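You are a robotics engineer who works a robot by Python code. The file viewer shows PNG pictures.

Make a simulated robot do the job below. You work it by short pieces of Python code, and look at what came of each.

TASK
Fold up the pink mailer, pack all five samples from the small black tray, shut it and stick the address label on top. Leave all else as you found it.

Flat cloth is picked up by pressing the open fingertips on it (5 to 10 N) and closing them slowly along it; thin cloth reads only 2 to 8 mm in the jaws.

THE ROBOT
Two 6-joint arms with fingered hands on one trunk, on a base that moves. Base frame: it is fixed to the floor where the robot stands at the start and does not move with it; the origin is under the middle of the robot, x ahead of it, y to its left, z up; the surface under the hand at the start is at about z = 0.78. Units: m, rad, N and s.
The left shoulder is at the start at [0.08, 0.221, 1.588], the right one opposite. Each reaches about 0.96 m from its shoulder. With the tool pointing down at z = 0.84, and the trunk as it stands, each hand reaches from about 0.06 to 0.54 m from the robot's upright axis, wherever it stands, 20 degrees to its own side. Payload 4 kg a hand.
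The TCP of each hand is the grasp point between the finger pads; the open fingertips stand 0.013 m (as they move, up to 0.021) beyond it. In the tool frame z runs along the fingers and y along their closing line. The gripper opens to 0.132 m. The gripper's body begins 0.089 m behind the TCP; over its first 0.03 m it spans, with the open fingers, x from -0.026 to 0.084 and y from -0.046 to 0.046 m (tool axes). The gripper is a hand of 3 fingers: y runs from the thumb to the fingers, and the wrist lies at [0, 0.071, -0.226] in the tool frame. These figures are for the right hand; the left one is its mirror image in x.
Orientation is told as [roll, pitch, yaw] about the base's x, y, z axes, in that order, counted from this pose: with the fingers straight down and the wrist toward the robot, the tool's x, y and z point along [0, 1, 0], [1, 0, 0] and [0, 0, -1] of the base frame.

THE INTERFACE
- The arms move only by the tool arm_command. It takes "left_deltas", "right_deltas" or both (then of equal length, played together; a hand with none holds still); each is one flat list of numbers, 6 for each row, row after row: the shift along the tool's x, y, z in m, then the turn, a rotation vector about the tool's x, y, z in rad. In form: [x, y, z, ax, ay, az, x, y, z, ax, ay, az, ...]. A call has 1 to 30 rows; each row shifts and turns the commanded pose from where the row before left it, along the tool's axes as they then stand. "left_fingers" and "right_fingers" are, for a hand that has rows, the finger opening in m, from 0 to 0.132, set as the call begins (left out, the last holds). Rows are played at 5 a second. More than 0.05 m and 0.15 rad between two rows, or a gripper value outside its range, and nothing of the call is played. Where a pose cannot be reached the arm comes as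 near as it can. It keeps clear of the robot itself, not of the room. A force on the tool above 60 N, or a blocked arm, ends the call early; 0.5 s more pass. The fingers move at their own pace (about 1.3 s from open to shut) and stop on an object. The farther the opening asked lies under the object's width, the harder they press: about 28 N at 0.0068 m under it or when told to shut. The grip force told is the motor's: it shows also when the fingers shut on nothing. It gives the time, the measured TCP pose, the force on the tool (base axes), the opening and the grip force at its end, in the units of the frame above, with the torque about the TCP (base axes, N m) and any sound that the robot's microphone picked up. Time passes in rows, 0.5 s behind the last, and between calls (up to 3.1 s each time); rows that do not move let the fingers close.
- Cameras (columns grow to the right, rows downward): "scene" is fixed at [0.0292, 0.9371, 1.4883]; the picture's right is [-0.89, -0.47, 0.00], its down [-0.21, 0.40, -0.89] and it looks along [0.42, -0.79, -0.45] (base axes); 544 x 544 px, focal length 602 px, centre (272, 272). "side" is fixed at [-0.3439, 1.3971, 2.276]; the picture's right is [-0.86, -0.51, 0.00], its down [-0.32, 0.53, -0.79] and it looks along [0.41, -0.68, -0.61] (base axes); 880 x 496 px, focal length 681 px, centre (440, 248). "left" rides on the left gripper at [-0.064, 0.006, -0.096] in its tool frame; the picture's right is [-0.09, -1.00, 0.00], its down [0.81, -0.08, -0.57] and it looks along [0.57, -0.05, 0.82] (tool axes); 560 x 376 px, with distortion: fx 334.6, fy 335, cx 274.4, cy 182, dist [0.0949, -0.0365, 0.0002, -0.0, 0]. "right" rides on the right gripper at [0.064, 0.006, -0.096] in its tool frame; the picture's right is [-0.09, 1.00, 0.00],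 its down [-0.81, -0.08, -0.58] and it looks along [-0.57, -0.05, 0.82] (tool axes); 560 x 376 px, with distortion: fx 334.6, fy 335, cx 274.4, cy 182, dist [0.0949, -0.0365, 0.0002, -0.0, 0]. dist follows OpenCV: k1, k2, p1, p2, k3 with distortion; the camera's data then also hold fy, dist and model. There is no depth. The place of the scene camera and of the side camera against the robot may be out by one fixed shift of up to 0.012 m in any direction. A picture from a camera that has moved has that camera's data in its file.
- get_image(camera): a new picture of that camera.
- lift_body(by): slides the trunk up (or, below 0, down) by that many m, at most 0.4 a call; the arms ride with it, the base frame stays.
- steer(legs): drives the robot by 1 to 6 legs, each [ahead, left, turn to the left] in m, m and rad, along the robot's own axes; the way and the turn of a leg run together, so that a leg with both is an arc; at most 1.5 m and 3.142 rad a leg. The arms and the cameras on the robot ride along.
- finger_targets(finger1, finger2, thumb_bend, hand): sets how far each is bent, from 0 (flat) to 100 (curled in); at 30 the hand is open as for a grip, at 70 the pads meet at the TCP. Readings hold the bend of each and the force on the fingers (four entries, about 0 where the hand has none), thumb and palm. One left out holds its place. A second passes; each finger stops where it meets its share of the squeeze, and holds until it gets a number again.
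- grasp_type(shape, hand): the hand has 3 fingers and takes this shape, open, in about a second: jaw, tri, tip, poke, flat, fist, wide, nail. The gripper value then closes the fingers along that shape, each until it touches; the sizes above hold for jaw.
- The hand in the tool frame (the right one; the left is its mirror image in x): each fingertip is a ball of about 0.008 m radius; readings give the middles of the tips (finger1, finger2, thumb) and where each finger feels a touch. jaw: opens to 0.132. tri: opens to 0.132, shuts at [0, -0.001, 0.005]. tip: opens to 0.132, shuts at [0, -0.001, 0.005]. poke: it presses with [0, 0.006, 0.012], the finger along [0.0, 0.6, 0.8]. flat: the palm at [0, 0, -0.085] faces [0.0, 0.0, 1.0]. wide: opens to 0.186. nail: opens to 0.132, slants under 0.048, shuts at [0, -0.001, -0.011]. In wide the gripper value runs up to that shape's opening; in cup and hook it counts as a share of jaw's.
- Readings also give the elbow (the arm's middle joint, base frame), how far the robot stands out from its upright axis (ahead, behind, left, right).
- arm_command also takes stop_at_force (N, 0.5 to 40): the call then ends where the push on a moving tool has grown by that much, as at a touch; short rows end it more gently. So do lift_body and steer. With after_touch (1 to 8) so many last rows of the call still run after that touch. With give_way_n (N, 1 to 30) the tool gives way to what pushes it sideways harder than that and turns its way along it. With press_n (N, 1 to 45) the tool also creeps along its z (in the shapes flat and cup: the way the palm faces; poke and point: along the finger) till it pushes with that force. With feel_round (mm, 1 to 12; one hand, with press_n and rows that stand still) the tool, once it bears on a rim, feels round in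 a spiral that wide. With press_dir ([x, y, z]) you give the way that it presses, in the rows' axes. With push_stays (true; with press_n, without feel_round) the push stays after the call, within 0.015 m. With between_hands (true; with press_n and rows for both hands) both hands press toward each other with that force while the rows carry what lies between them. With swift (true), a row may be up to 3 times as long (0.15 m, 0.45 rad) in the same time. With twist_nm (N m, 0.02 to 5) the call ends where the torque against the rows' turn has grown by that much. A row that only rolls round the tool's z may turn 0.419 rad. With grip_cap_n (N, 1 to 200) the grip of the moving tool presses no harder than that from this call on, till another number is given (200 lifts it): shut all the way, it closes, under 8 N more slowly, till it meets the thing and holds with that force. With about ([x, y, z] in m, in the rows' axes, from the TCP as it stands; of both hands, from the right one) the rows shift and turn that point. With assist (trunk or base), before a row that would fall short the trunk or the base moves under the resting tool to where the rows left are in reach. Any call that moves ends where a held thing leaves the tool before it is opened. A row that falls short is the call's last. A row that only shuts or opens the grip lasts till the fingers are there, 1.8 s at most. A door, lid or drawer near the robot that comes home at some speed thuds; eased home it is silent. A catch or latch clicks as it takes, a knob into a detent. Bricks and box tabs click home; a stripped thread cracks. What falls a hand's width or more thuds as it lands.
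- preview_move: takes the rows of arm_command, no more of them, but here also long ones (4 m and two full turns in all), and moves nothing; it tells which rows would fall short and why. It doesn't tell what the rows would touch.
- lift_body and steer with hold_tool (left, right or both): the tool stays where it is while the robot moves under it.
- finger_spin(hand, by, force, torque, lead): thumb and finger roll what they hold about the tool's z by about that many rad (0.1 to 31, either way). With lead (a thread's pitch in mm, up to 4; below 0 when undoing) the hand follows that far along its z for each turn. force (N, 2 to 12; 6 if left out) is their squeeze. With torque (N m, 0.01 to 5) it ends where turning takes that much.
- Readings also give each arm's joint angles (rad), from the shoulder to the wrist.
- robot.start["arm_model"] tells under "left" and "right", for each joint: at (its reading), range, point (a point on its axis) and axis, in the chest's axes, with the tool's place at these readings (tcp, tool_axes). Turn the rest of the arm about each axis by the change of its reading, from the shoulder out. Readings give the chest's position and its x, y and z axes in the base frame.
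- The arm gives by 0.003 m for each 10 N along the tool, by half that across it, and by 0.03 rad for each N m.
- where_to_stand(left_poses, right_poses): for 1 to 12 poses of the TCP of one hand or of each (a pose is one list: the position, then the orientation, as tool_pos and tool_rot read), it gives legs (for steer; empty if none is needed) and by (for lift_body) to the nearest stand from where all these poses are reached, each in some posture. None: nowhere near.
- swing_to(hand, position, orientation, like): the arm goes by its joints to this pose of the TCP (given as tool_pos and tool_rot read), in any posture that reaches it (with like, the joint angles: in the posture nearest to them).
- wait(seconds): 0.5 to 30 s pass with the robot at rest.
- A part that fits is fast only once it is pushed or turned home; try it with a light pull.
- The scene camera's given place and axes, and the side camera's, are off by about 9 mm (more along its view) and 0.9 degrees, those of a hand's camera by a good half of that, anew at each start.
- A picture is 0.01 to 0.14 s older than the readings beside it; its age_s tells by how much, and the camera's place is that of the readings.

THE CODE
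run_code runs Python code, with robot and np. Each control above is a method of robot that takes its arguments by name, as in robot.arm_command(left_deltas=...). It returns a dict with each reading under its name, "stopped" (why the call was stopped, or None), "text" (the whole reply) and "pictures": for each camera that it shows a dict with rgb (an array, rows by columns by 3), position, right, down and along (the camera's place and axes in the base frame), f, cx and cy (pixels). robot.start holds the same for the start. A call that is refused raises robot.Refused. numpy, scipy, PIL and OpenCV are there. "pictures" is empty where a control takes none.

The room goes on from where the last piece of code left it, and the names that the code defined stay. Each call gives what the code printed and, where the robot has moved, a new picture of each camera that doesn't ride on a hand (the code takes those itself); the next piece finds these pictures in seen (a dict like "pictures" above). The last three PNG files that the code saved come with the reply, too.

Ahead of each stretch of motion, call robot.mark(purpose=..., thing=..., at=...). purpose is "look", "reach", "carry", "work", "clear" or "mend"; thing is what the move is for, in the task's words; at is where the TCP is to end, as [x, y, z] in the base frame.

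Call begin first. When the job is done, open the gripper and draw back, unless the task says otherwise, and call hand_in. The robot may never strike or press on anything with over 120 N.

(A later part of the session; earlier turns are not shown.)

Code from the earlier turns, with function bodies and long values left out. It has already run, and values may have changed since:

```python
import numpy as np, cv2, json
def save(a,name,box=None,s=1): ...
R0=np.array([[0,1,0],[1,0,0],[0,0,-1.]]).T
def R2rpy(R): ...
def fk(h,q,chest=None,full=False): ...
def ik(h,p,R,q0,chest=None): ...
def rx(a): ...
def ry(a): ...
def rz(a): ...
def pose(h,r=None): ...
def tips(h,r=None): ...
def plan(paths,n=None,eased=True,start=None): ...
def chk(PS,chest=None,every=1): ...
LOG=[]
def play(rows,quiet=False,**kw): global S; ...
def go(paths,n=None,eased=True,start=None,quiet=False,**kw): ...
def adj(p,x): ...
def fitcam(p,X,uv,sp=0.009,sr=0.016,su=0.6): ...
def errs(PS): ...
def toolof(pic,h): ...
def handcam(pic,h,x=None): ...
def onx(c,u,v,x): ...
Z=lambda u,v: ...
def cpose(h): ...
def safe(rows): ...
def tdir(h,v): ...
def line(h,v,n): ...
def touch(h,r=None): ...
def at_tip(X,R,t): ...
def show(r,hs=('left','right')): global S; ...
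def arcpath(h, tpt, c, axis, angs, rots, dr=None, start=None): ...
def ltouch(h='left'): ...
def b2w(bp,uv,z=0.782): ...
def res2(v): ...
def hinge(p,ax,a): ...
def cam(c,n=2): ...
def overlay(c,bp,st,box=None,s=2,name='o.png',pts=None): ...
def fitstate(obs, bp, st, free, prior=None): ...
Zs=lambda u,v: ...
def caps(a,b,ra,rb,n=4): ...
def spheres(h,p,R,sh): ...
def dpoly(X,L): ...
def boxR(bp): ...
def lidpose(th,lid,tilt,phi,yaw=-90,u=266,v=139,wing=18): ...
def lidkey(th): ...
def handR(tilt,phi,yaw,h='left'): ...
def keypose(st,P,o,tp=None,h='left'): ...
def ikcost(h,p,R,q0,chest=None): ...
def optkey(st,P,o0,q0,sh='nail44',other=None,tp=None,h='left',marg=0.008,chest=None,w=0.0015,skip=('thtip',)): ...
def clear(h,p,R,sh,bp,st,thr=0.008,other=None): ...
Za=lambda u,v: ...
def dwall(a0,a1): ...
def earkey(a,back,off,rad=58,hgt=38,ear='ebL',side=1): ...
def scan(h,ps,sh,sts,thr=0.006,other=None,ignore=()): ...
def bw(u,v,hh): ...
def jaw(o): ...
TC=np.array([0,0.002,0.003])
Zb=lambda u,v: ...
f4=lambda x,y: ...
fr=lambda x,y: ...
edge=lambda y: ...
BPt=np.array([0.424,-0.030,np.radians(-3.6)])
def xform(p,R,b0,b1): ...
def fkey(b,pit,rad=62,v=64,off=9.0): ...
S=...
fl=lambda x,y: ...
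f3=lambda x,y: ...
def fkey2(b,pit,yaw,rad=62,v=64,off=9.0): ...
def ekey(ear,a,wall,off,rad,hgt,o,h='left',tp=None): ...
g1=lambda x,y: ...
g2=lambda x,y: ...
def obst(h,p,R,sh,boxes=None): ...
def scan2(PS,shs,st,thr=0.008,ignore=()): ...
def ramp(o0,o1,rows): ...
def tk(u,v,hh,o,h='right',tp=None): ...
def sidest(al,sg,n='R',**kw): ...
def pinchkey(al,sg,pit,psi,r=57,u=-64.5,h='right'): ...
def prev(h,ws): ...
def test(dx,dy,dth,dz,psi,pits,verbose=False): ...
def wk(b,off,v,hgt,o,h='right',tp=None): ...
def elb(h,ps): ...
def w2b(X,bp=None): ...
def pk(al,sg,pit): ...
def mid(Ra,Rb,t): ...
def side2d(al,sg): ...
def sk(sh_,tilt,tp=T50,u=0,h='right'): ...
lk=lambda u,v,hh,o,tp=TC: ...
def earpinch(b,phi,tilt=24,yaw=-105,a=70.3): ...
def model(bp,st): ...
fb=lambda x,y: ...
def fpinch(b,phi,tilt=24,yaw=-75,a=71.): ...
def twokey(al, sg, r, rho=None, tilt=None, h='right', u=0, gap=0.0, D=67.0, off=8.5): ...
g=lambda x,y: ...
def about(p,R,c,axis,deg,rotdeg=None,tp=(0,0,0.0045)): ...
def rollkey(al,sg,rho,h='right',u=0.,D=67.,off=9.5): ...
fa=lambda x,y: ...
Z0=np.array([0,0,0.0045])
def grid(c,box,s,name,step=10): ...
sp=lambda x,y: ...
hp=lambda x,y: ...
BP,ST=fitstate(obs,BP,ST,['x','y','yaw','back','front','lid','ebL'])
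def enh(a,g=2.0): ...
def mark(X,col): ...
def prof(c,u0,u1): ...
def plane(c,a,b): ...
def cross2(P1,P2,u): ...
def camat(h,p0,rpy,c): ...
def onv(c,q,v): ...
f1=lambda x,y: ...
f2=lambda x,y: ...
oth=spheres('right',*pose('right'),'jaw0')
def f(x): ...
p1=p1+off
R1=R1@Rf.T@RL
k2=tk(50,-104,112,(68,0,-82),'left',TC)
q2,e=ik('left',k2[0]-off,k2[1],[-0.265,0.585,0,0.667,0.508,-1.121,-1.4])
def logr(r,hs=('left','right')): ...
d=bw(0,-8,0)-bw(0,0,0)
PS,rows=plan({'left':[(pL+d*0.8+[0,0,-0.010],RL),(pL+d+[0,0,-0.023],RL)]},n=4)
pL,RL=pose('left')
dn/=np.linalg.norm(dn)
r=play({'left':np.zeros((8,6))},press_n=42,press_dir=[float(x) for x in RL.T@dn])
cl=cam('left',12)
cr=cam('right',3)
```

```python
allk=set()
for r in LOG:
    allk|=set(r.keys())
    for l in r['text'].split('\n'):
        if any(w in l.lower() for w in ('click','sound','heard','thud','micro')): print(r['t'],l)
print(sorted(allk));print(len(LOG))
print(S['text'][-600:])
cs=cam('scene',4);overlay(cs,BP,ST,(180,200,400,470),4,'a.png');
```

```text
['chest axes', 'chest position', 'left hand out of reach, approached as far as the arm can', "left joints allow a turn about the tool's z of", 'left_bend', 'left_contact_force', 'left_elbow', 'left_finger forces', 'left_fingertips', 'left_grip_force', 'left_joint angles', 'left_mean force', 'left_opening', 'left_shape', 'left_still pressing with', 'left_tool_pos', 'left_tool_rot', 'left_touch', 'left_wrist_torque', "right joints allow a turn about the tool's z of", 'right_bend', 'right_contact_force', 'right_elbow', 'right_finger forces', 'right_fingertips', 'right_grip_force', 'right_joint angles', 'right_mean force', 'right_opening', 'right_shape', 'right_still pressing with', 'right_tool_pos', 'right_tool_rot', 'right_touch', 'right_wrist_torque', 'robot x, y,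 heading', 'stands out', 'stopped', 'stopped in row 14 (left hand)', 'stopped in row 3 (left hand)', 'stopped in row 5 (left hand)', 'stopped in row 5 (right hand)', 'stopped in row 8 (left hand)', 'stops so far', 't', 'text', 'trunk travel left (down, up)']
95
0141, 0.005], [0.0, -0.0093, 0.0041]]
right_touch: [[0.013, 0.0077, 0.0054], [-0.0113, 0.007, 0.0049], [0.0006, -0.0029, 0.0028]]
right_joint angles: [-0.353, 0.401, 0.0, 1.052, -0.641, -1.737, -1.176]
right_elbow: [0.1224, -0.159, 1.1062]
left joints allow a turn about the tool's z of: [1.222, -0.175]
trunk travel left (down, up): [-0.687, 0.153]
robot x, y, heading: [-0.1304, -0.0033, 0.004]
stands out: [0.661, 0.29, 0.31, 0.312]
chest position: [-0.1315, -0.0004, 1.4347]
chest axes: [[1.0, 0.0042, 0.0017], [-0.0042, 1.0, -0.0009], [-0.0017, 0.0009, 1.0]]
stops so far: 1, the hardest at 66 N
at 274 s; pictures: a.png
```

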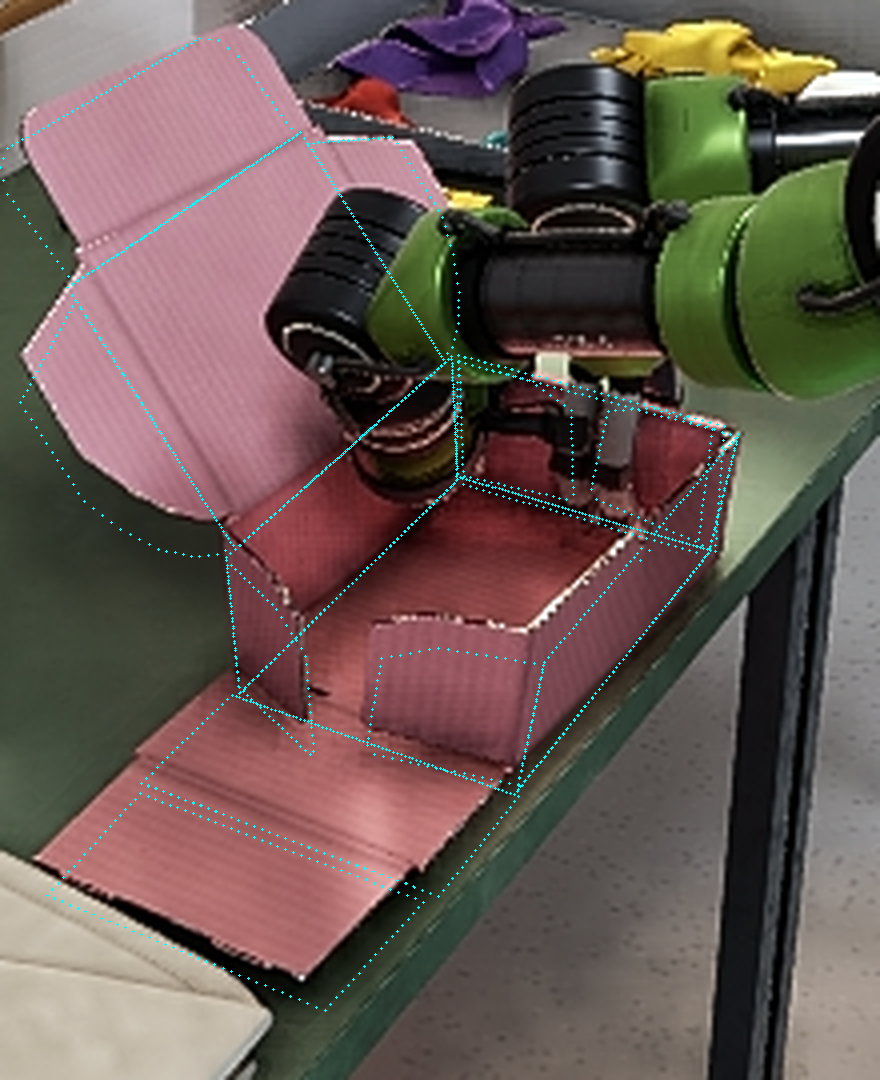

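```python
pL,RL=pose('left')
k3=tk(50,-98,112,(68,0,-82),'left',TC)
robot.mark(purpose='clear',thing='right wall of the pink mailer, to check that its tabs hold',at=[float(x) for x in k3[0]])
PS,rows=plan({'left':[(pL+np.array([-0.001,0.001,0.028]),RL),(k3[0]+[0,0,0.008],k3[1])]},n=5)
r=play(rows);
r=play({'right':np.zeros((3,6))},right_fingers=0.026)
cl=cam('left',12);cr=cam('right',3);print([np.round(w2b(t,BP),1).tolist() for t in tips('left')])
save(enh(cl['rgb'],1.6),'a.png',None,2);save(enh(cl['rgb']),'b.png',(400,70,560,230),6);save(cr['rgb'],'c.png',None,2)
```

```text
t 275.9 stopped None
left pos [0.5025, -0.0935, 0.8839] rot [ -1.3 -66.3 -82.6] F [-0.1, -0.6, 0.5] T [-0.03, -0.02, -0.02] open 0.0003 grip 22.4
    ff [0.0, 0.0, 0.1, 0.0, 0.0, 0.0] bend [72.0, 72.0, 77.0] q [-0.255, 0.508, 0.0, 0.925, 0.449, -1.295, -1.302]
    tips [[0.4912, -0.1004, 0.8851], [0.5156, -0.0976, 0.8844], [0.5024, -0.0941, 0.8889]] touch None
  > stops so far: 1, the hardest at 66 N
t 277.6 stopped None
right pos [0.4319, -0.1117, 0.8006] rot [ 0.1  0.1 86.9] F [-0.3, -0.9, -0.3] T [-0.01, 0.01, -0.03] open 0.0275 grip 0.0
    ff [0.0, 0.0, 0.0, 0.1, 0.1, 0.1] bend [62.0, 62.0, 62.0] q [-0.354, 0.393, 0.0, 1.07, -0.641, -1.744, -1.18]
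    tips [[0.421, -0.0901, 0.7953], [0.4448, -0.0916, 0.7962], [0.4303, -0.1337, 0.7972]] touch None
  > stops so far: 1, the hardest at 66 N
[[36.7, -102.1, 103.8], [60.5, -98.9, 104.0], [48.3, -96.9, 108.6]]
at 279 s; pictures: scene, side, a.png, b.png, c.png
```

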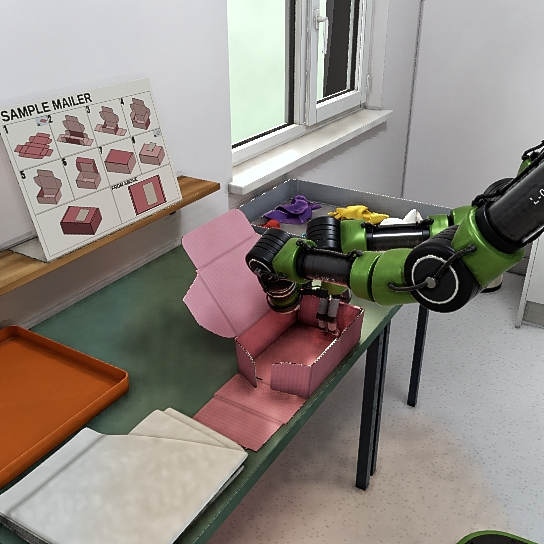

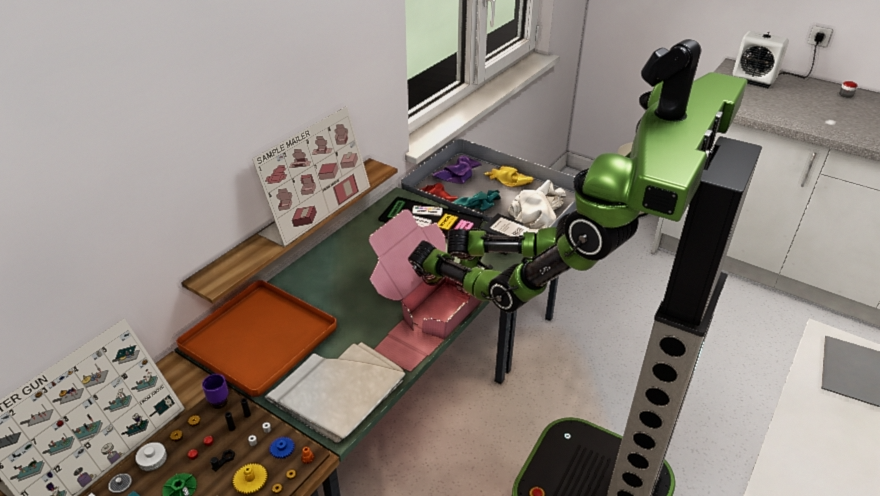

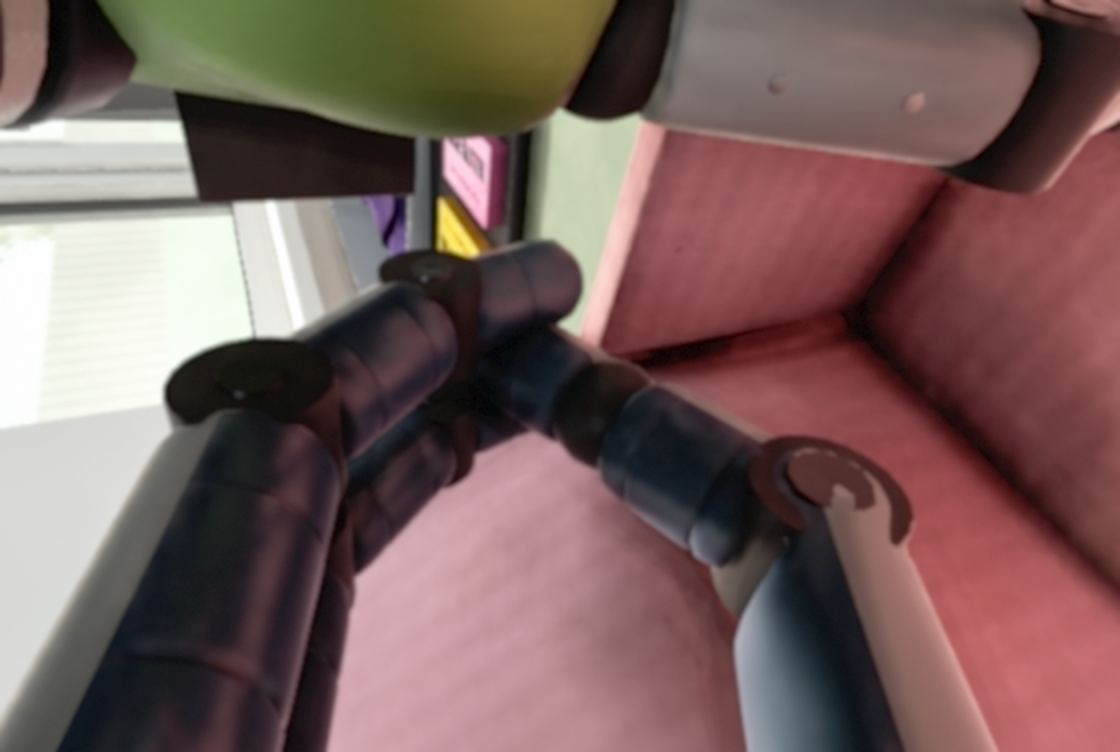

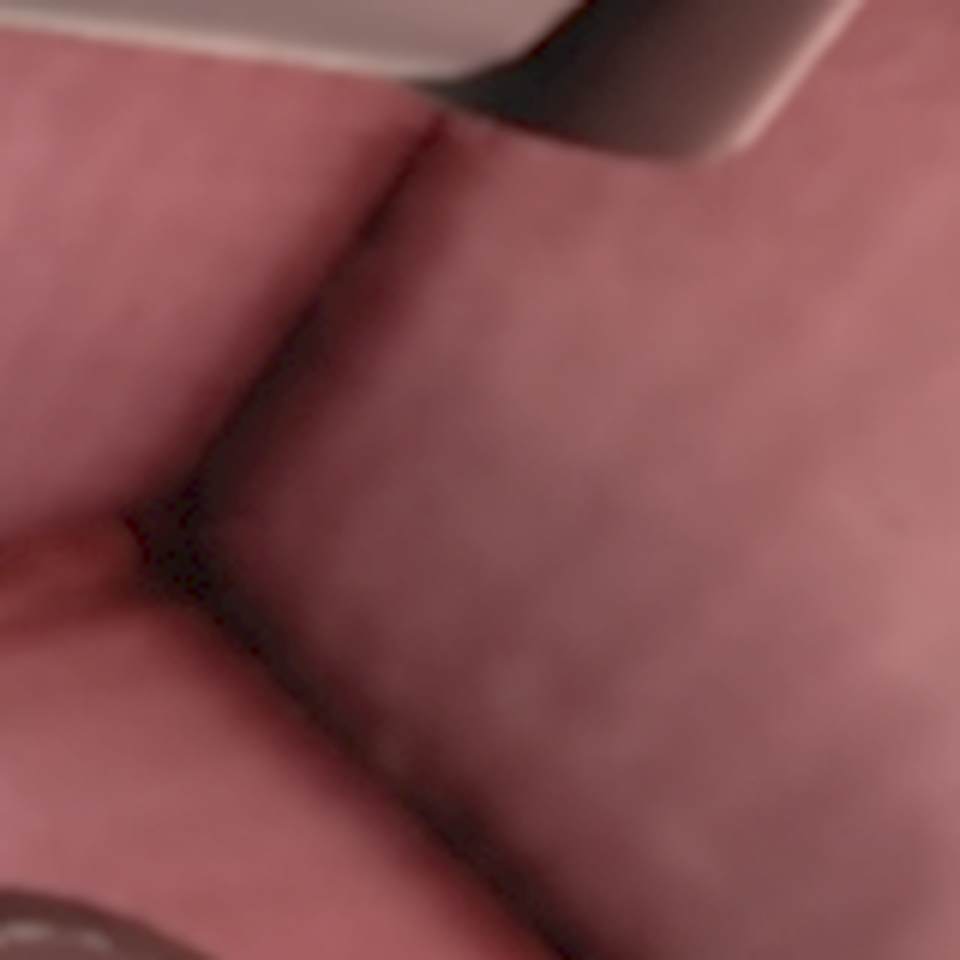

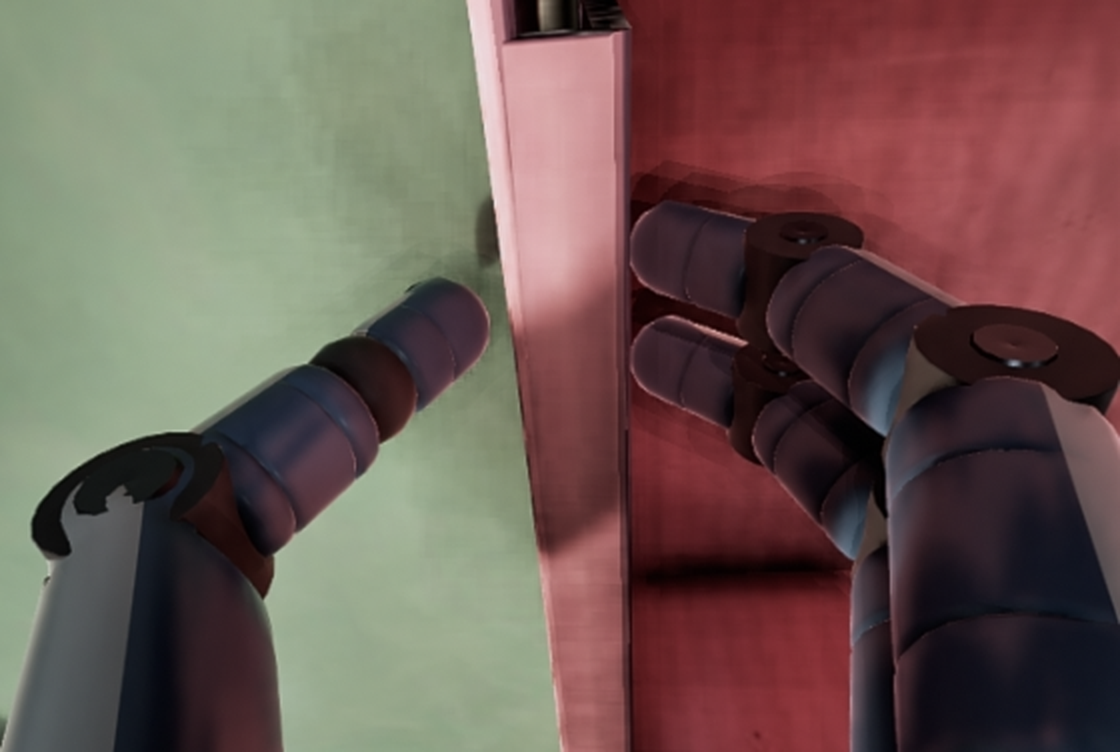

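```python
cs=cam('scene',4);save(cs['rgb'],'a.png',(180,280,400,470),5)
print(BPt,np.degrees(BPt[2]))
```

```text
[ 0.424      -0.03       -0.06283185] -3.6
at 282 s; pictures: a.png
```

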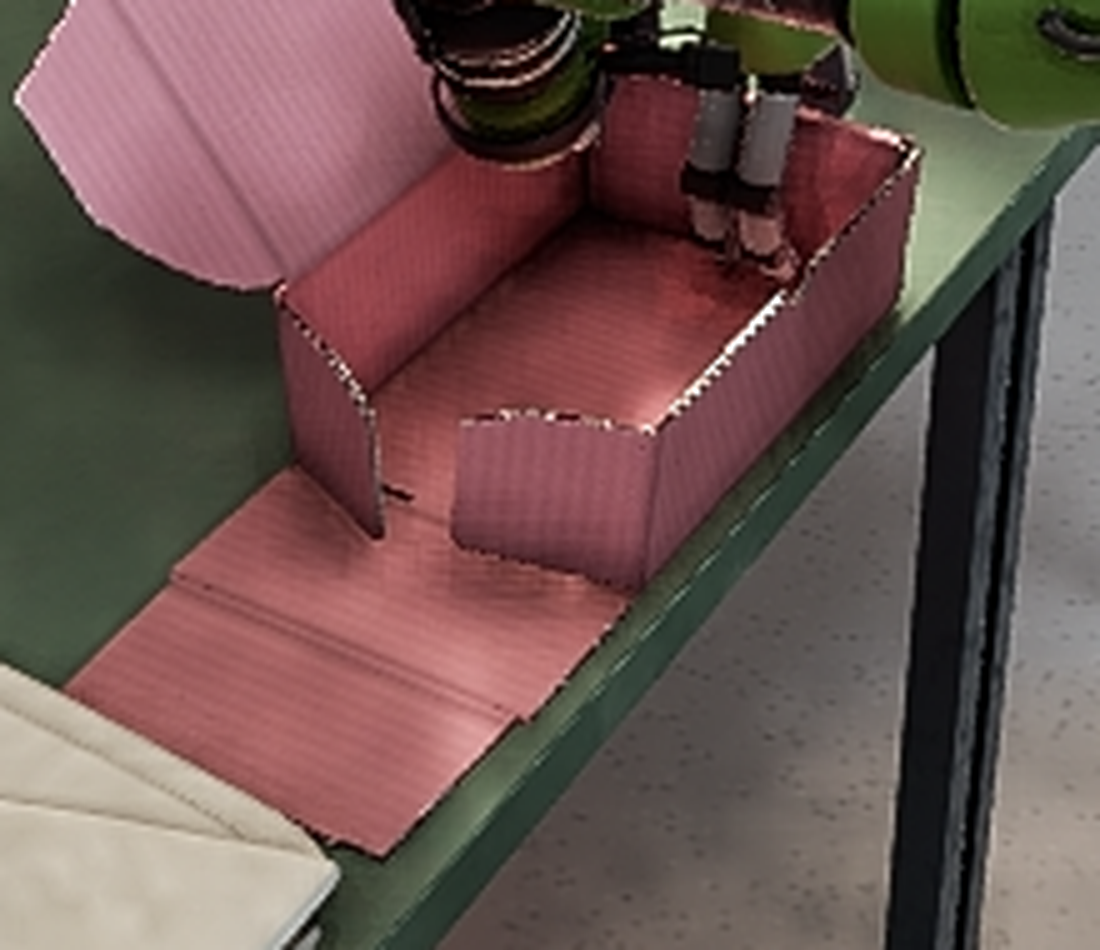

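```python
obs=[(cs,('outL',79.5,198),sp(170,576)),(cs,('outL',-79.5,198),sp(528,722)),(cs,('inL',-71.5,280),sp(385,855)),(cs,('front',-155.7,116),sp(657,428)),(cs,('outL',-79.5,119),sp(632,595)),(cs,('wingL',275,177.4),sp(15,97)),
(cs,('back',156,116),sp(280,292)),(cs,('front',-155.7,-116),sp(917,150)),(cs,('ebL',85,189),sp(380,533)),(cs,('efL',-138,189),sp(461,425)),
(cr,('spR',-75.5,-198,-1.5),hp(503,42))]
BP,ST=fitstate(obs,BP,ST,['x','y','yaw','back','front','lid','ebL','efL'])
overlay(cs,BP,ST,(180,200,400,470),4,'a.png')
print([np.round(w2b(t,BP),1).tolist() for t in tips('right')])
BPnow=BP.copy();BP=BPt.copy()
def chk(h,keys,q0=None,chest=None):
    q=q0 or S[h+'_joint angles'];ch=chest or (np.array(S['chest position']),np.eye(3))
    for nm,k in keys:
        q,e=ik(h,*k,q,chest);el=fk(h,q,chest,True)[2][3]-ch[0]
        print(nm,'err',round(e*1000,1),'q',np.round(q,2),'elbow',np.round(el[:2]*1000))
keys=[]
for (al,sg),pit in zip([(0,0),(7,44),(8,96),(55,60),(86,30)],[65,75,90,92,95]): keys.append(((al,sg),pinchkey(al,sg,pit,15,55,h='left')[0]))
chk('left',keys,[0.3,0.2,0,1.5,0,-0.5,0])
keys=[((al,sg),twokey(al,sg,r_,tilt=t,h='left')[0]) for al,sg,r_,t in [(44,42,52,48),(68,63,47,44),(85,68,44,40)]]+[((a,s_),rollkey(a,s_,r_,'left')[0]) for a,s_,r_ in [(87,78,66),(89,112,56),(89,136,46)]]+[('pinch',tk(0,115,28,(0,0,-90),'left',Z0))]
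chk('left',keys,[-0.1,0.2,0,1.3,-0.3,-0.9,-1.5])
```

```text
bp [0.459  0.0051] -3.85 {'back': np.float64(85.9), 'lid': np.float64(-34.5), 'wingL': np.float64(3.2), 'ebL': np.float64(61.7), 'flap': np.float64(-5.2), 'ebR': 90.0, 'front': np.float64(84.1), 'efL': np.float64(70.8), 'efR': 90.0, 'outR': 90, 'spR': 90, 'inR': 90, 'tip': 0.0} res [-0.6, -0.8, 0.3, -0.4, 0.0, -0.3, 0.3, -0.4, 0.8, 0.5, 0.1, 0.2, -0.6, 0.1, 0.5, -0.6, 0.2, 0.4, -0.5, -0.2, 0.1, -0.0]
[[-31.5, -97.5, 15.3], [-7.7, -97.4, 16.2], [-19.3, -140.4, 17.2]]
(0, 0) err 0.0 q [ 0.25 -0.25  0.    1.58  0.28 -0.98 -0.7 ] elbow [ 20. 209.]
(7, 44) err 0.0 q [-0.28 -0.35  0.    1.7  -0.89 -0.99  0.05] elbow [-14. 248.]
(8, 96) err 0.0 q [-0.59 -0.27  0.    1.43 -1.66 -1.27  0.06] elbow [ 21. 258.]
(55, 60) err 0.0 q [-0.75 -0.26  0.    1.55 -1.7  -1.41 -0.2 ] elbow [ 30. 263.]
(86, 30) err 0.0 q [-0.84 -0.23  0.    1.58 -1.66 -1.45 -0.29] elbow [ 42. 258.]
(44, 42) err 0.0 q [ 0.16  0.34  0.    1.29  0.14 -1.66 -1.79] elbow [232. 250.]
(68, 63) err 0.0 q [ 0.    0.3   0.    1.4   0.07 -1.7  -1.63] elbow [222. 224.]
(85, 68) err 0.0 q [-0.1   0.3   0.    1.4  -0.   -1.7  -1.54] elbow [220. 209.]
(87, 78) err 0.0 q [-0.14  0.3   0.    1.4  -0.07 -1.7  -1.5 ] elbow [220. 203.]
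(89, 112) err 0.0 q [-0.33  0.35  0.    1.31 -0.42 -1.76 -1.37] elbow [229. 171.]
(89, 136) err 0.0 q [-0.47  0.44  0.    1.07 -0.69 -1.79 -1.23] elbow [247. 137.]
pinch err 0.0 q [-0.41  0.41  0.    1.08 -0.66 -1.72 -1.25] elbow [243. 150.]
at 282 s; pictures: a.png
```

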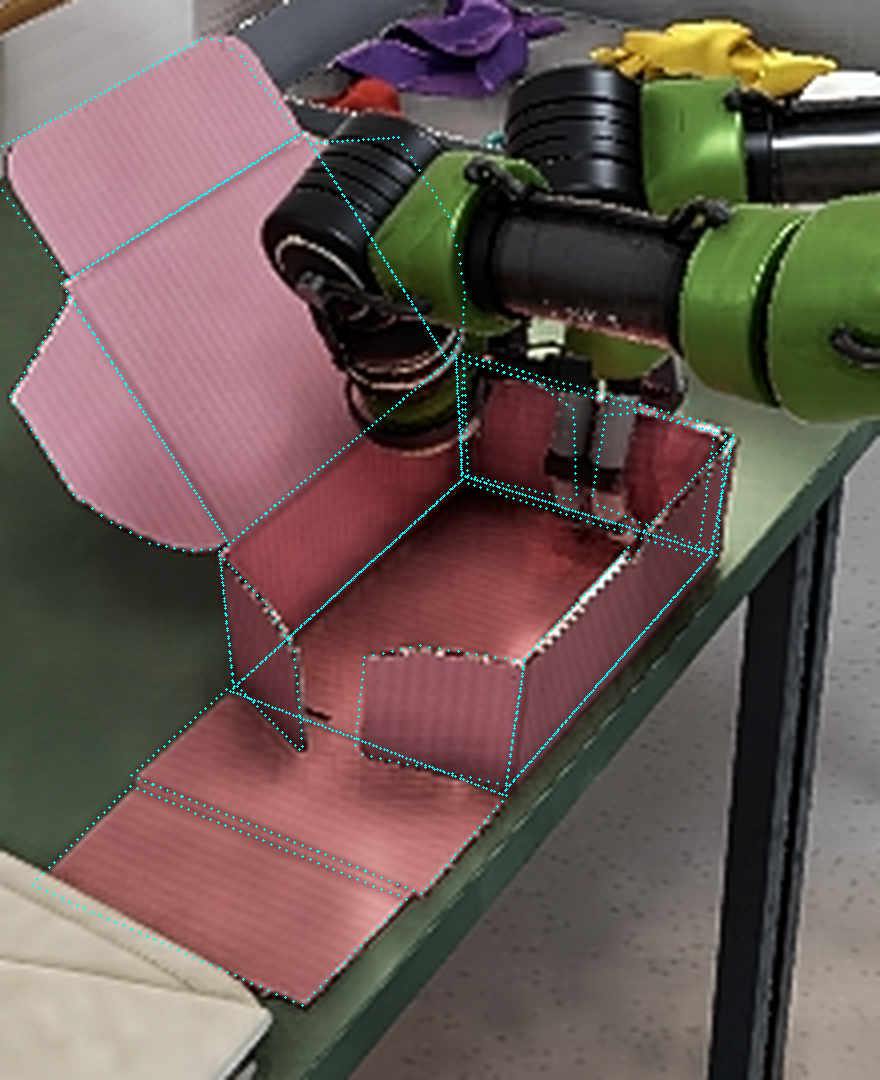

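```python
ST.update(ebL=62,efL=71,back=86,front=85)
Lk=[]
for ear,a,yw in [('ebL',62,-90),('ebL',110,-90),('ebL',170,-88),('efL',71,-90),('efL',120,-92),('efL',170,-95)]:
    k,st=ekey(ear,a,86 if ear=='ebL' else 85,9.5,54,30,(55,0,yw))
    Lk.append((k,'jaw85'));print(ear,a,[c for c in clear('left',*k,'jaw85',BP,st,thr=0.008)],np.round(w2b(k[0],BP)))
Lk+=[(twokey(68,63,47,tilt=44,h='left')[0],'jaw50')]+[(rollkey(a,s_,r_,'left')[0],'jaw50') for a,s_,r_ in [(87,78,66),(88.5,95,62),(89,112,56),(89,136,46)]]+[(tk(-20,115,25,(0,0,-90),'left',Z0),'jaw0')]
Lk+=[(pinchkey(al,sg,pit,15,55,h='left')[0],'jaw0') for (al,sg),pit in [((55,60),92),((86,30),95)]]
def arr(sp): return np.array([c for L in sp.values() for c,r in L]),np.array([r for L in sp.values() for c,r in L])
LA=[arr(spheres('left',*k,sh)) for k,sh in Lk]
res=[]
for yaw in (-90,-60,-30,0,30):
 for tilt in (0,10,20,30):
  for phi in (-20,-10,0,10):
   for u,v in [(0,-35),(0,-50),(-15,-45),(15,-45)]:
    R=boxR(BP)@rx(tilt)@ry(-phi)@rz(-yaw)@R0
    k=(at_tip(bw(u,v,11),R,TC),R);C,Rr=arr(spheres('right',*k,'jaw0'))
    dl=min((np.linalg.norm(C[:,None]-c2[None],axis=2)-r2[None]-Rr[:,None]).min() for c2,r2 in LA)*1000
    if dl<10: continue
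    db=min([x[2] for x in clear('right',*k,'jaw0',BP,ST,thr=0.02) if x[1]!='table']+[20])
    if db<6: continue
    res.append((round(min(dl,30)+db,1),round(dl),db,yaw,tilt,phi,u,v))
res.sort(key=lambda r:-r[0])
for r in res[:25]:
    _,_,_,yaw,tilt,phi,u,v=r;R=boxR(BP)@rx(tilt)@ry(-phi)@rz(-yaw)@R0;k=(at_tip(bw(u,v,11),R,TC),R)
    print(r,np.round(ik('right',*k,S['right_joint angles'])[0],2))
```

```text
ebL 62 [('thtip', 'ebL', 0.5)] [ 36. 124.  78.]
ebL 110 [('thtip', 'ebL', 0.5)] [25. 80. 79.]
ebL 170 [('th', 'ebL', 2.6), ('thtip', 'ebL', 0.5)] [61. 38. 76.]
efL 71 [('thtip', 'efL', 0.5)] [-32. 117.  79.]
efL 120 [('thtip', 'efL', 0.5)] [-29.  71.  79.]
efL 170 [('th', 'efL', 3.4), ('thtip', 'efL', 0.5)] [-63.  39.  77.]
(45.3, 32, 15.3, 0, 20, 10, 15, -45) [-0.12  0.4   0.    1.02  0.41 -1.88  0.12]
(np.float64(44.8), 25, 20, 0, 20, 0, 0, -35) [-0.13  0.51  0.    0.81  0.43 -1.96  0.1 ]
(np.float64(42.1), 26, 16.0, 0, 20, 0, -15, -45) [-0.12  0.45  0.    0.92  0.43 -2.01  0.11]
(41.2, 32, 11.2, 0, 20, 0, 0, -50) [-0.1   0.5   0.    0.83  0.41 -1.98  0.08]
(np.float64(41.1), 26, 15.6, 0, 20, -10, -15, -45) [-0.11  0.69  0.    0.45  0.4  -1.98  0.01]
(np.float64(40.3), 24, 15.8, -30, 20, -10, 0, -35) [-0.18  0.77  0.    0.35  0.1  -1.86 -0.46]
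(np.float64(40.0), 20, 20, 0, 10, 0, 0, -50) [-0.17  0.52  0.    0.83  0.32 -2.    0.21]
(38.8, 35, 8.8, -30, 20, -10, 15, -45) [-0.16  0.84  0.    0.21  0.08 -1.78 -0.48]
(np.float64(37.1), 26, 11.3, 0, 20, 10, 0, -50) [-0.11  0.34  0.    1.1   0.42 -1.91  0.13]
(np.float64(37.0), 17, 19.7, 0, 20, 10, 0, -35) [-0.14  0.35  0.    1.09  0.43 -1.9   0.16]
(np.float64(36.8), 18, 18.9, -30, 10, -10, 0, -50) [-0.22  0.84  0.    0.21  0.   -1.84 -0.34]
(36.6, 37, 6.6, 0, 30, 0, 0, -35) [-0.06  0.52  0.    0.75  0.52 -1.94 -0.05]
(np.float64(36.2), 16, 20, 0, 10, -10, -15, -45) [-0.18  0.71  0.    0.45  0.33 -1.98  0.16]
(np.float64(34.3), 23, 11.6, -30, 10, -10, 15, -45) [-0.22  0.85  0.    0.21  0.   -1.82 -0.33]
(np.float64(34.1), 18, 16.0, 0, 20, 0, 15, -45) [-0.11  0.58  0.    0.7   0.41 -1.93  0.06]
(np.float64(33.5), 22, 12.0, 30, 10, 10, -15, -45) [-0.14  0.27  0.    1.21  0.59 -1.81  0.71]
(np.float64(33.4), 24, 8.9, -30, 20, 0, 15, -45) [-0.17  0.54  0.    0.8   0.1  -1.92 -0.39]
(np.float64(32.9), 20, 12.9, 30, 20, 10, 0, -35) [-0.08  0.32  0.    1.1   0.73 -1.79  0.58]
(np.float64(29.4), 21, 8.8, -30, 20, -10, -15, -45) [-0.17  0.62  0.    0.62  0.1  -1.99 -0.45]
(np.float64(27.0), 14, 12.6, 30, 10, 10, 0, -50) [-0.13  0.32  0.    1.15  0.59 -1.81  0.69]
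(np.float64(23.5), 17, 6.3, 0, 20, -10, 0, -50) [-0.1   0.81  0.    0.21  0.37 -1.86 -0.05]
at 282 s; pictures: none, as the robot has not moved
```

```python
BP=BPt.copy()
kE0,_=ekey('ebL',62,86,24,54,32,(55,0,-90))
kEh=(kE0[0]+[-0.004,0.004,0.075],kE0[1])
BP=BPnow.copy()
pR,RR=pose('right');pL,RL=pose('left')
g=(bw(-19,-115.5,22),handR(0,0,-90,'right'))
wL1=(bw(32,-20,128),mid(RL,kEh[1],0.3))
PS1,rows1=plan({'right':[g],'left':[wL1]},n=6)
scan2(PS1,{'left':ramp(0,0.085,5),'right':jaw(0.02)},ST,thr=0.008,ignore=('inR','outR','efR','ebR','spR'))
robot.mark(purpose='carry',thing='pink mailer, to the table edge for its left wall',at=[float(x) for x in xform(*g,BPnow,BPt)[0]])
if safe(rows1):
    r=play(rows1,right_fingers=0.002,left_fingers=0.085,grip_cap_n=16)
    print([np.round(w2b(t,BP),1).tolist() for t in tips('right')])
```

```text
near: {('r', 'palm', 'other'): (17.7, 0), ('l', 'f1', 'other'): (8.9, 5), ('r', 'wrist', 'other'): (8.9, 5), ('l', 'f1tip', 'other'): (16.4, 5)}
t 284.0 stopped None
right pos [0.4319, -0.108, 0.8027] rot [-0.3 -0.4 86.5] F [-0.2, 0.7, 0.1] T [0.04, 0.0, 0.03] open 0.0066 grip 16.1
    ff [6.7, 7.4, 0.1, 0.0, 14.1, 0.0] bend [69.0, 69.0, 68.0] q [-0.358, 0.394, 0.0, 1.072, -0.635, -1.747, -1.169]
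    tips [[0.4209, -0.0966, 0.7973], [0.4445, -0.0975, 0.7982], [0.4318, -0.1175, 0.7993]] touch [array([ 0.4204, -0.102 ,  0.798 ]), array([ 0.443 , -0.1032,  0.7981]), array([ 0.4313, -0.1124,  0.7995])]
left pos [0.4887, -0.017, 0.9085] rot [  0.1 -62.8 -86.9] F [0.5, -1.1, 0.0] T [-0.01, 0.0, 0.0] open 0.0856 grip 0.0
    ff [0.0, 0.1, 0.0, 0.0, 0.0, 0.0] bend [44.0, 44.0, 44.0] q [-0.136, 0.424, 0.0, 1.161, 0.391, -1.508, -1.393]
    tips [[0.4787, -0.046, 0.9501], [0.5021, -0.044, 0.9505], [0.4878, 0.0014, 0.8607]] touch None
  > stops so far: 1, the hardest at 66 N
[[-31.2, -104.0, 17.3], [-7.6, -103.3, 18.2], [-18.9, -124.1, 19.3]]
at 284 s; pictures: scene, side
```

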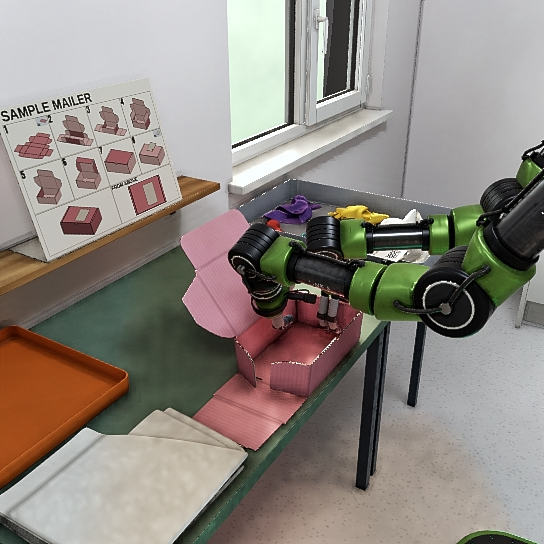

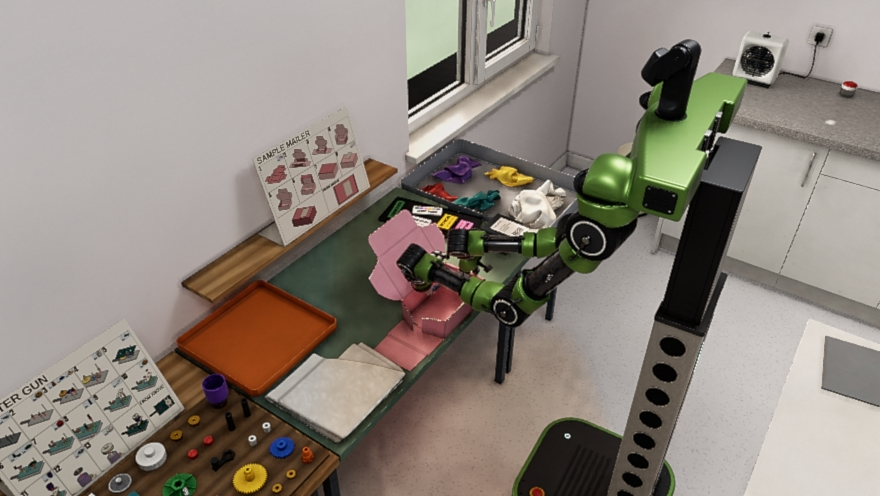

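```python
BPnow=BPnow+np.r_[(bw(0,1.7,0)-bw(0,0,0))[:2],0]
pR,RR=pose('right');pL,RL=pose('left')
gt=xform(pR,RR,BPnow,BPt);gt=(gt[0]+[0,0,0.0005],gt[1])
wL2=(np.array([0.463,0.045,0.935]),mid(RL,kEh[1],0.6))
PS,rows=plan({'right':[gt],'left':[wL2,kEh]},n=10)
for i in range(11):
    t=np.linalg.norm(PS['right'][i][0]-pR)/np.linalg.norm(gt[0]-pR);b=BPnow+t*(BPt-BPnow)
    print(i,clear('left',*PS['left'][i],'jaw85',b,ST,thr=0.012,other=spheres('right',*PS['right'][i],'jaw0')),obst('right',*PS['right'][i],'jaw0'))
if safe(rows):
    r=play(rows)
BP=BPt.copy()
cs=cam('scene',4);overlay(cs,BP,ST,(200,200,420,470),4,'a.png');cl=cam('left',3);overlay(cl,BP,ST,None,2,'b.png');
```

```text
0 [('f1', 'other', 6.3), ('f1tip', 'other', 18.6)] (187, 'th')
1 [('f2', 'other', 21.6), ('f1', 'other', 5.6), ('f1tip', 'other', 18.3)] (186, 'th')
2 [('f2', 'other', 20.4), ('f1', 'other', 5.3), ('f1tip', 'other', 16.0)] (182, 'th')
3 [('f2', 'other', 21.8), ('f1', 'other', 8.0), ('f1tip', 'other', 13.7)] (178, 'th')
4 [('f1', 'other', 17.0), ('f1tip', 'other', 18.6)] (173, 'th')
5 [] (169, 'th')
6 [] (165, 'th')
7 [] (160, 'th')
8 [] (156, 'th')
9 [] (152, 'th')
10 [] (151, 'th')
t 286.8 stopped None
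right pos [0.3972, -0.1443, 0.8041] rot [-0.2 -0.3 86.3] F [-0.4, -0.9, -0.3] T [-0.02, 0.0, 0.0] open 0.007 grip 15.8
    ff [7.4, 7.7, 0.0, 0.0, 14.8, 0.2] bend [69.0, 69.0, 68.0] q [-0.311, 0.251, 0.0, 1.283, -0.653, -1.775, -1.248]
    tips [[0.3862, -0.1328, 0.7987], [0.4097, -0.1353, 0.7992], [0.3971, -0.1538, 0.8008]] touch [array([ 0.386 , -0.1382,  0.7987]), array([ 0.408 , -0.1391,  0.7991]), array([ 0.3964, -0.1487,  0.8013])]
left pos [0.4744, 0.1086, 0.9352] rot [ -0.4 -55.2 -93.3] F [0.1, 0.4, 0.3] T [0.01, 0.01, -0.01] open 0.0856 grip 0.0
    ff [0.1, 0.1, 0.0, 0.1, 0.0, 0.0] bend [44.0, 44.0, 44.0] q [0.056, 0.421, 0.0, 1.306, 0.267, -1.752, -1.646]
    tips [[0.4609, 0.0758, 0.9728], [0.4843, 0.0749, 0.9731], [0.4759, 0.1331, 0.8903]] touch None
  > stops so far: 1, the hardest at 66 N
at 287 s; pictures: scene, side, a.png, b.png
```

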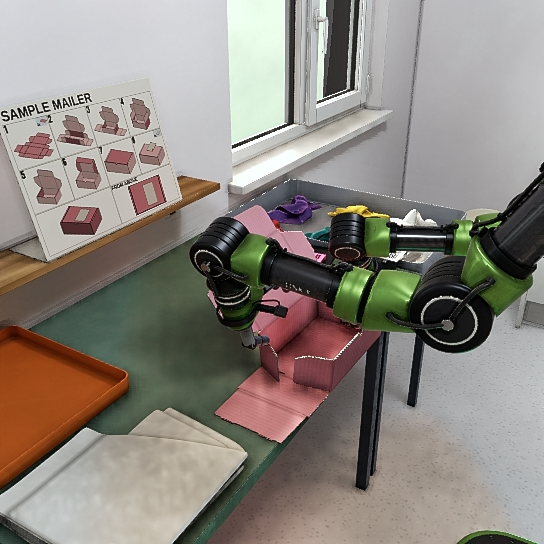

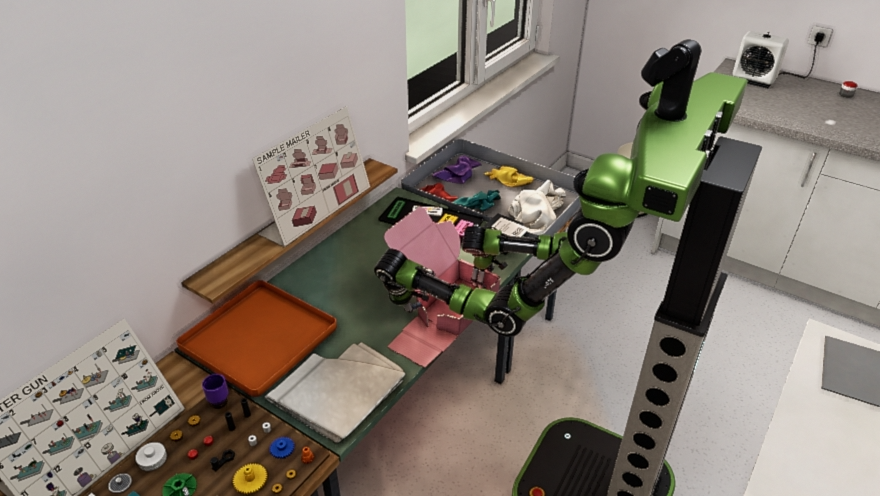

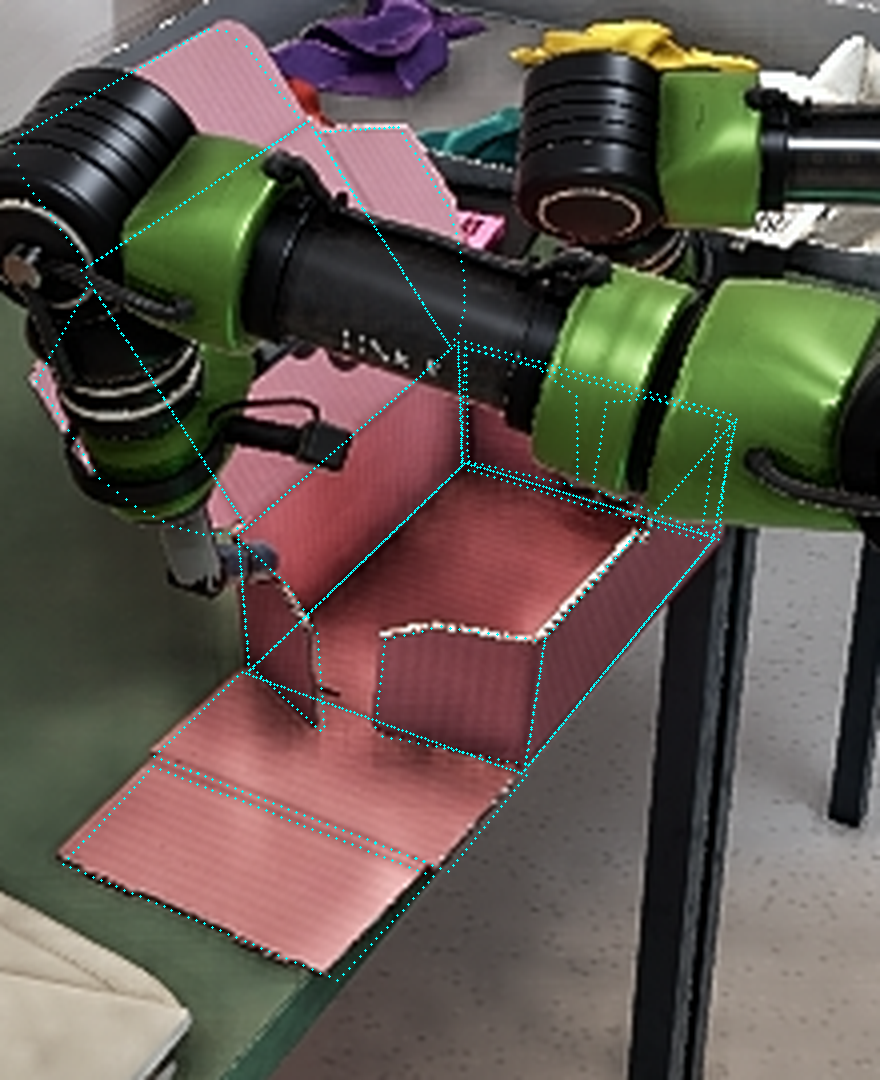

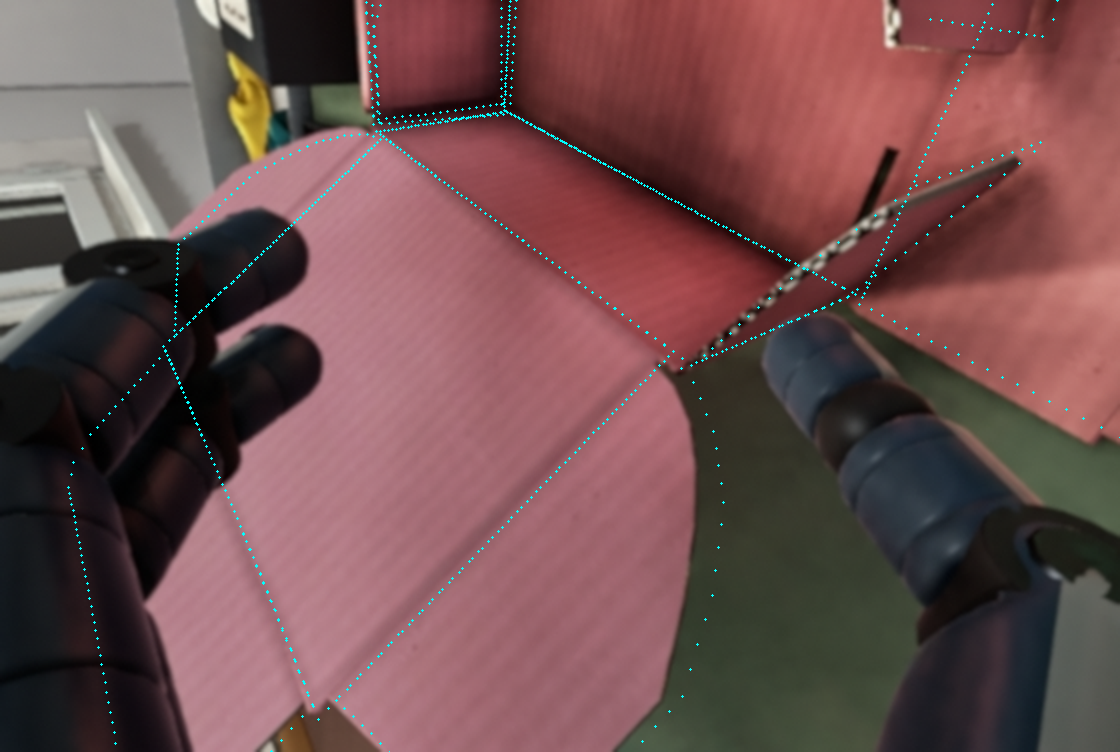

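```python
sq=lambda x,y:(200+x/4-0.5,200+y/4-0.5)
obs=[(cs,('outL',79.5,198),sq(150,750)),(cs,('outL',-79.5,198),sq(443,868)),(cs,('inL',-71.5,280),sq(330,972)),(cs,('inL',71.5,280),sq(58,853)),(cs,('front',-155.7,116),sq(543,637)),
(cl,('outL',79.5,198),hp(1097,441)),(cl,('lid',156,108),hp(657,365)),(cl,('lid',306.5,108),hp(312,712)),(cl,('floor',25,112.5),hp(892,150)),(cl,('ebL',85,189),hp(1017,160))]
b,s=fitstate(obs,BP,ST,['x','y','yaw','back','front','lid','ebL','outL'])
for v in (198,240,260,280):
    X=b2w(b,[-0.0755+(v-204)*0.004/78 if v>200 else -0.0795,v/1000]);print(v,round((edge(X[1])-X[0])*1000,1))
print([np.round(w2b(t,b),1).tolist() for t in tips('right')])
```

```text
bp [ 0.4252 -0.033 ] -4.63 {'back': np.float64(83.5), 'lid': np.float64(-31.5), 'wingL': np.float64(3.2), 'ebL': np.float64(61.5), 'flap': np.float64(-5.2), 'ebR': 90.0, 'front': np.float64(84.6), 'efL': 71, 'efR': 90.0, 'outR': 90, 'spR': 90, 'inR': 90, 'tip': 0.0, 'outL': np.float64(-0.7)} res [0.7, 0.5, -0.1, 0.3, 0.6, 0.4, 1.3, 0.6, 0.0, -0.0, -1.6, 0.2, 2.1, -1.2, -0.1, 0.7, 1.7, -0.1, -0.9, 0.8]
198 16.2
240 9.4
260 8.0
280 6.6
[[-30.8, -102.6, 18.7], [-7.2, -103.1, 19.2], [-18.3, -122.6, 20.8]]
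at 287 s; pictures: none, as the robot has not moved
```

```python
pR,RR=pose('right')
go({'right':[(pR+[-0.001,0,-0.001],rz(1.5)@RR)]},n=2,quiet=True)
cs=cam('scene',4);cl=cam('left',3)
BP=b.copy();ST=s;ST['outL']=0
c=pR[:2];D=rz(1.5)[:2,:2];BP[:2]=c+D@(BP[:2]-c)+[-0.001,0];BP[2]+=np.radians(1.5);print(BP)
overlay(cs,BP,ST,(200,200,420,470),4,'a.png');overlay(cl,BP,ST,None,2,'b.png')
for v in (198,240,260,280):
    X=b2w(BP,[-0.0755+(v-204)*0.004/78 if v>200 else -0.0795,v/1000]);print(v,round((edge(X[1])-X[0])*1000,1))
```

```text
err right [ 0.2 -0.9 -0.5] mm [-0.  0. -0.]
[ 0.42126465 -0.03232763 -0.05454961]
198 25.3
240 19.7
260 18.8
280 17.9
at 288 s; pictures: scene, side, a.png, b.png
```

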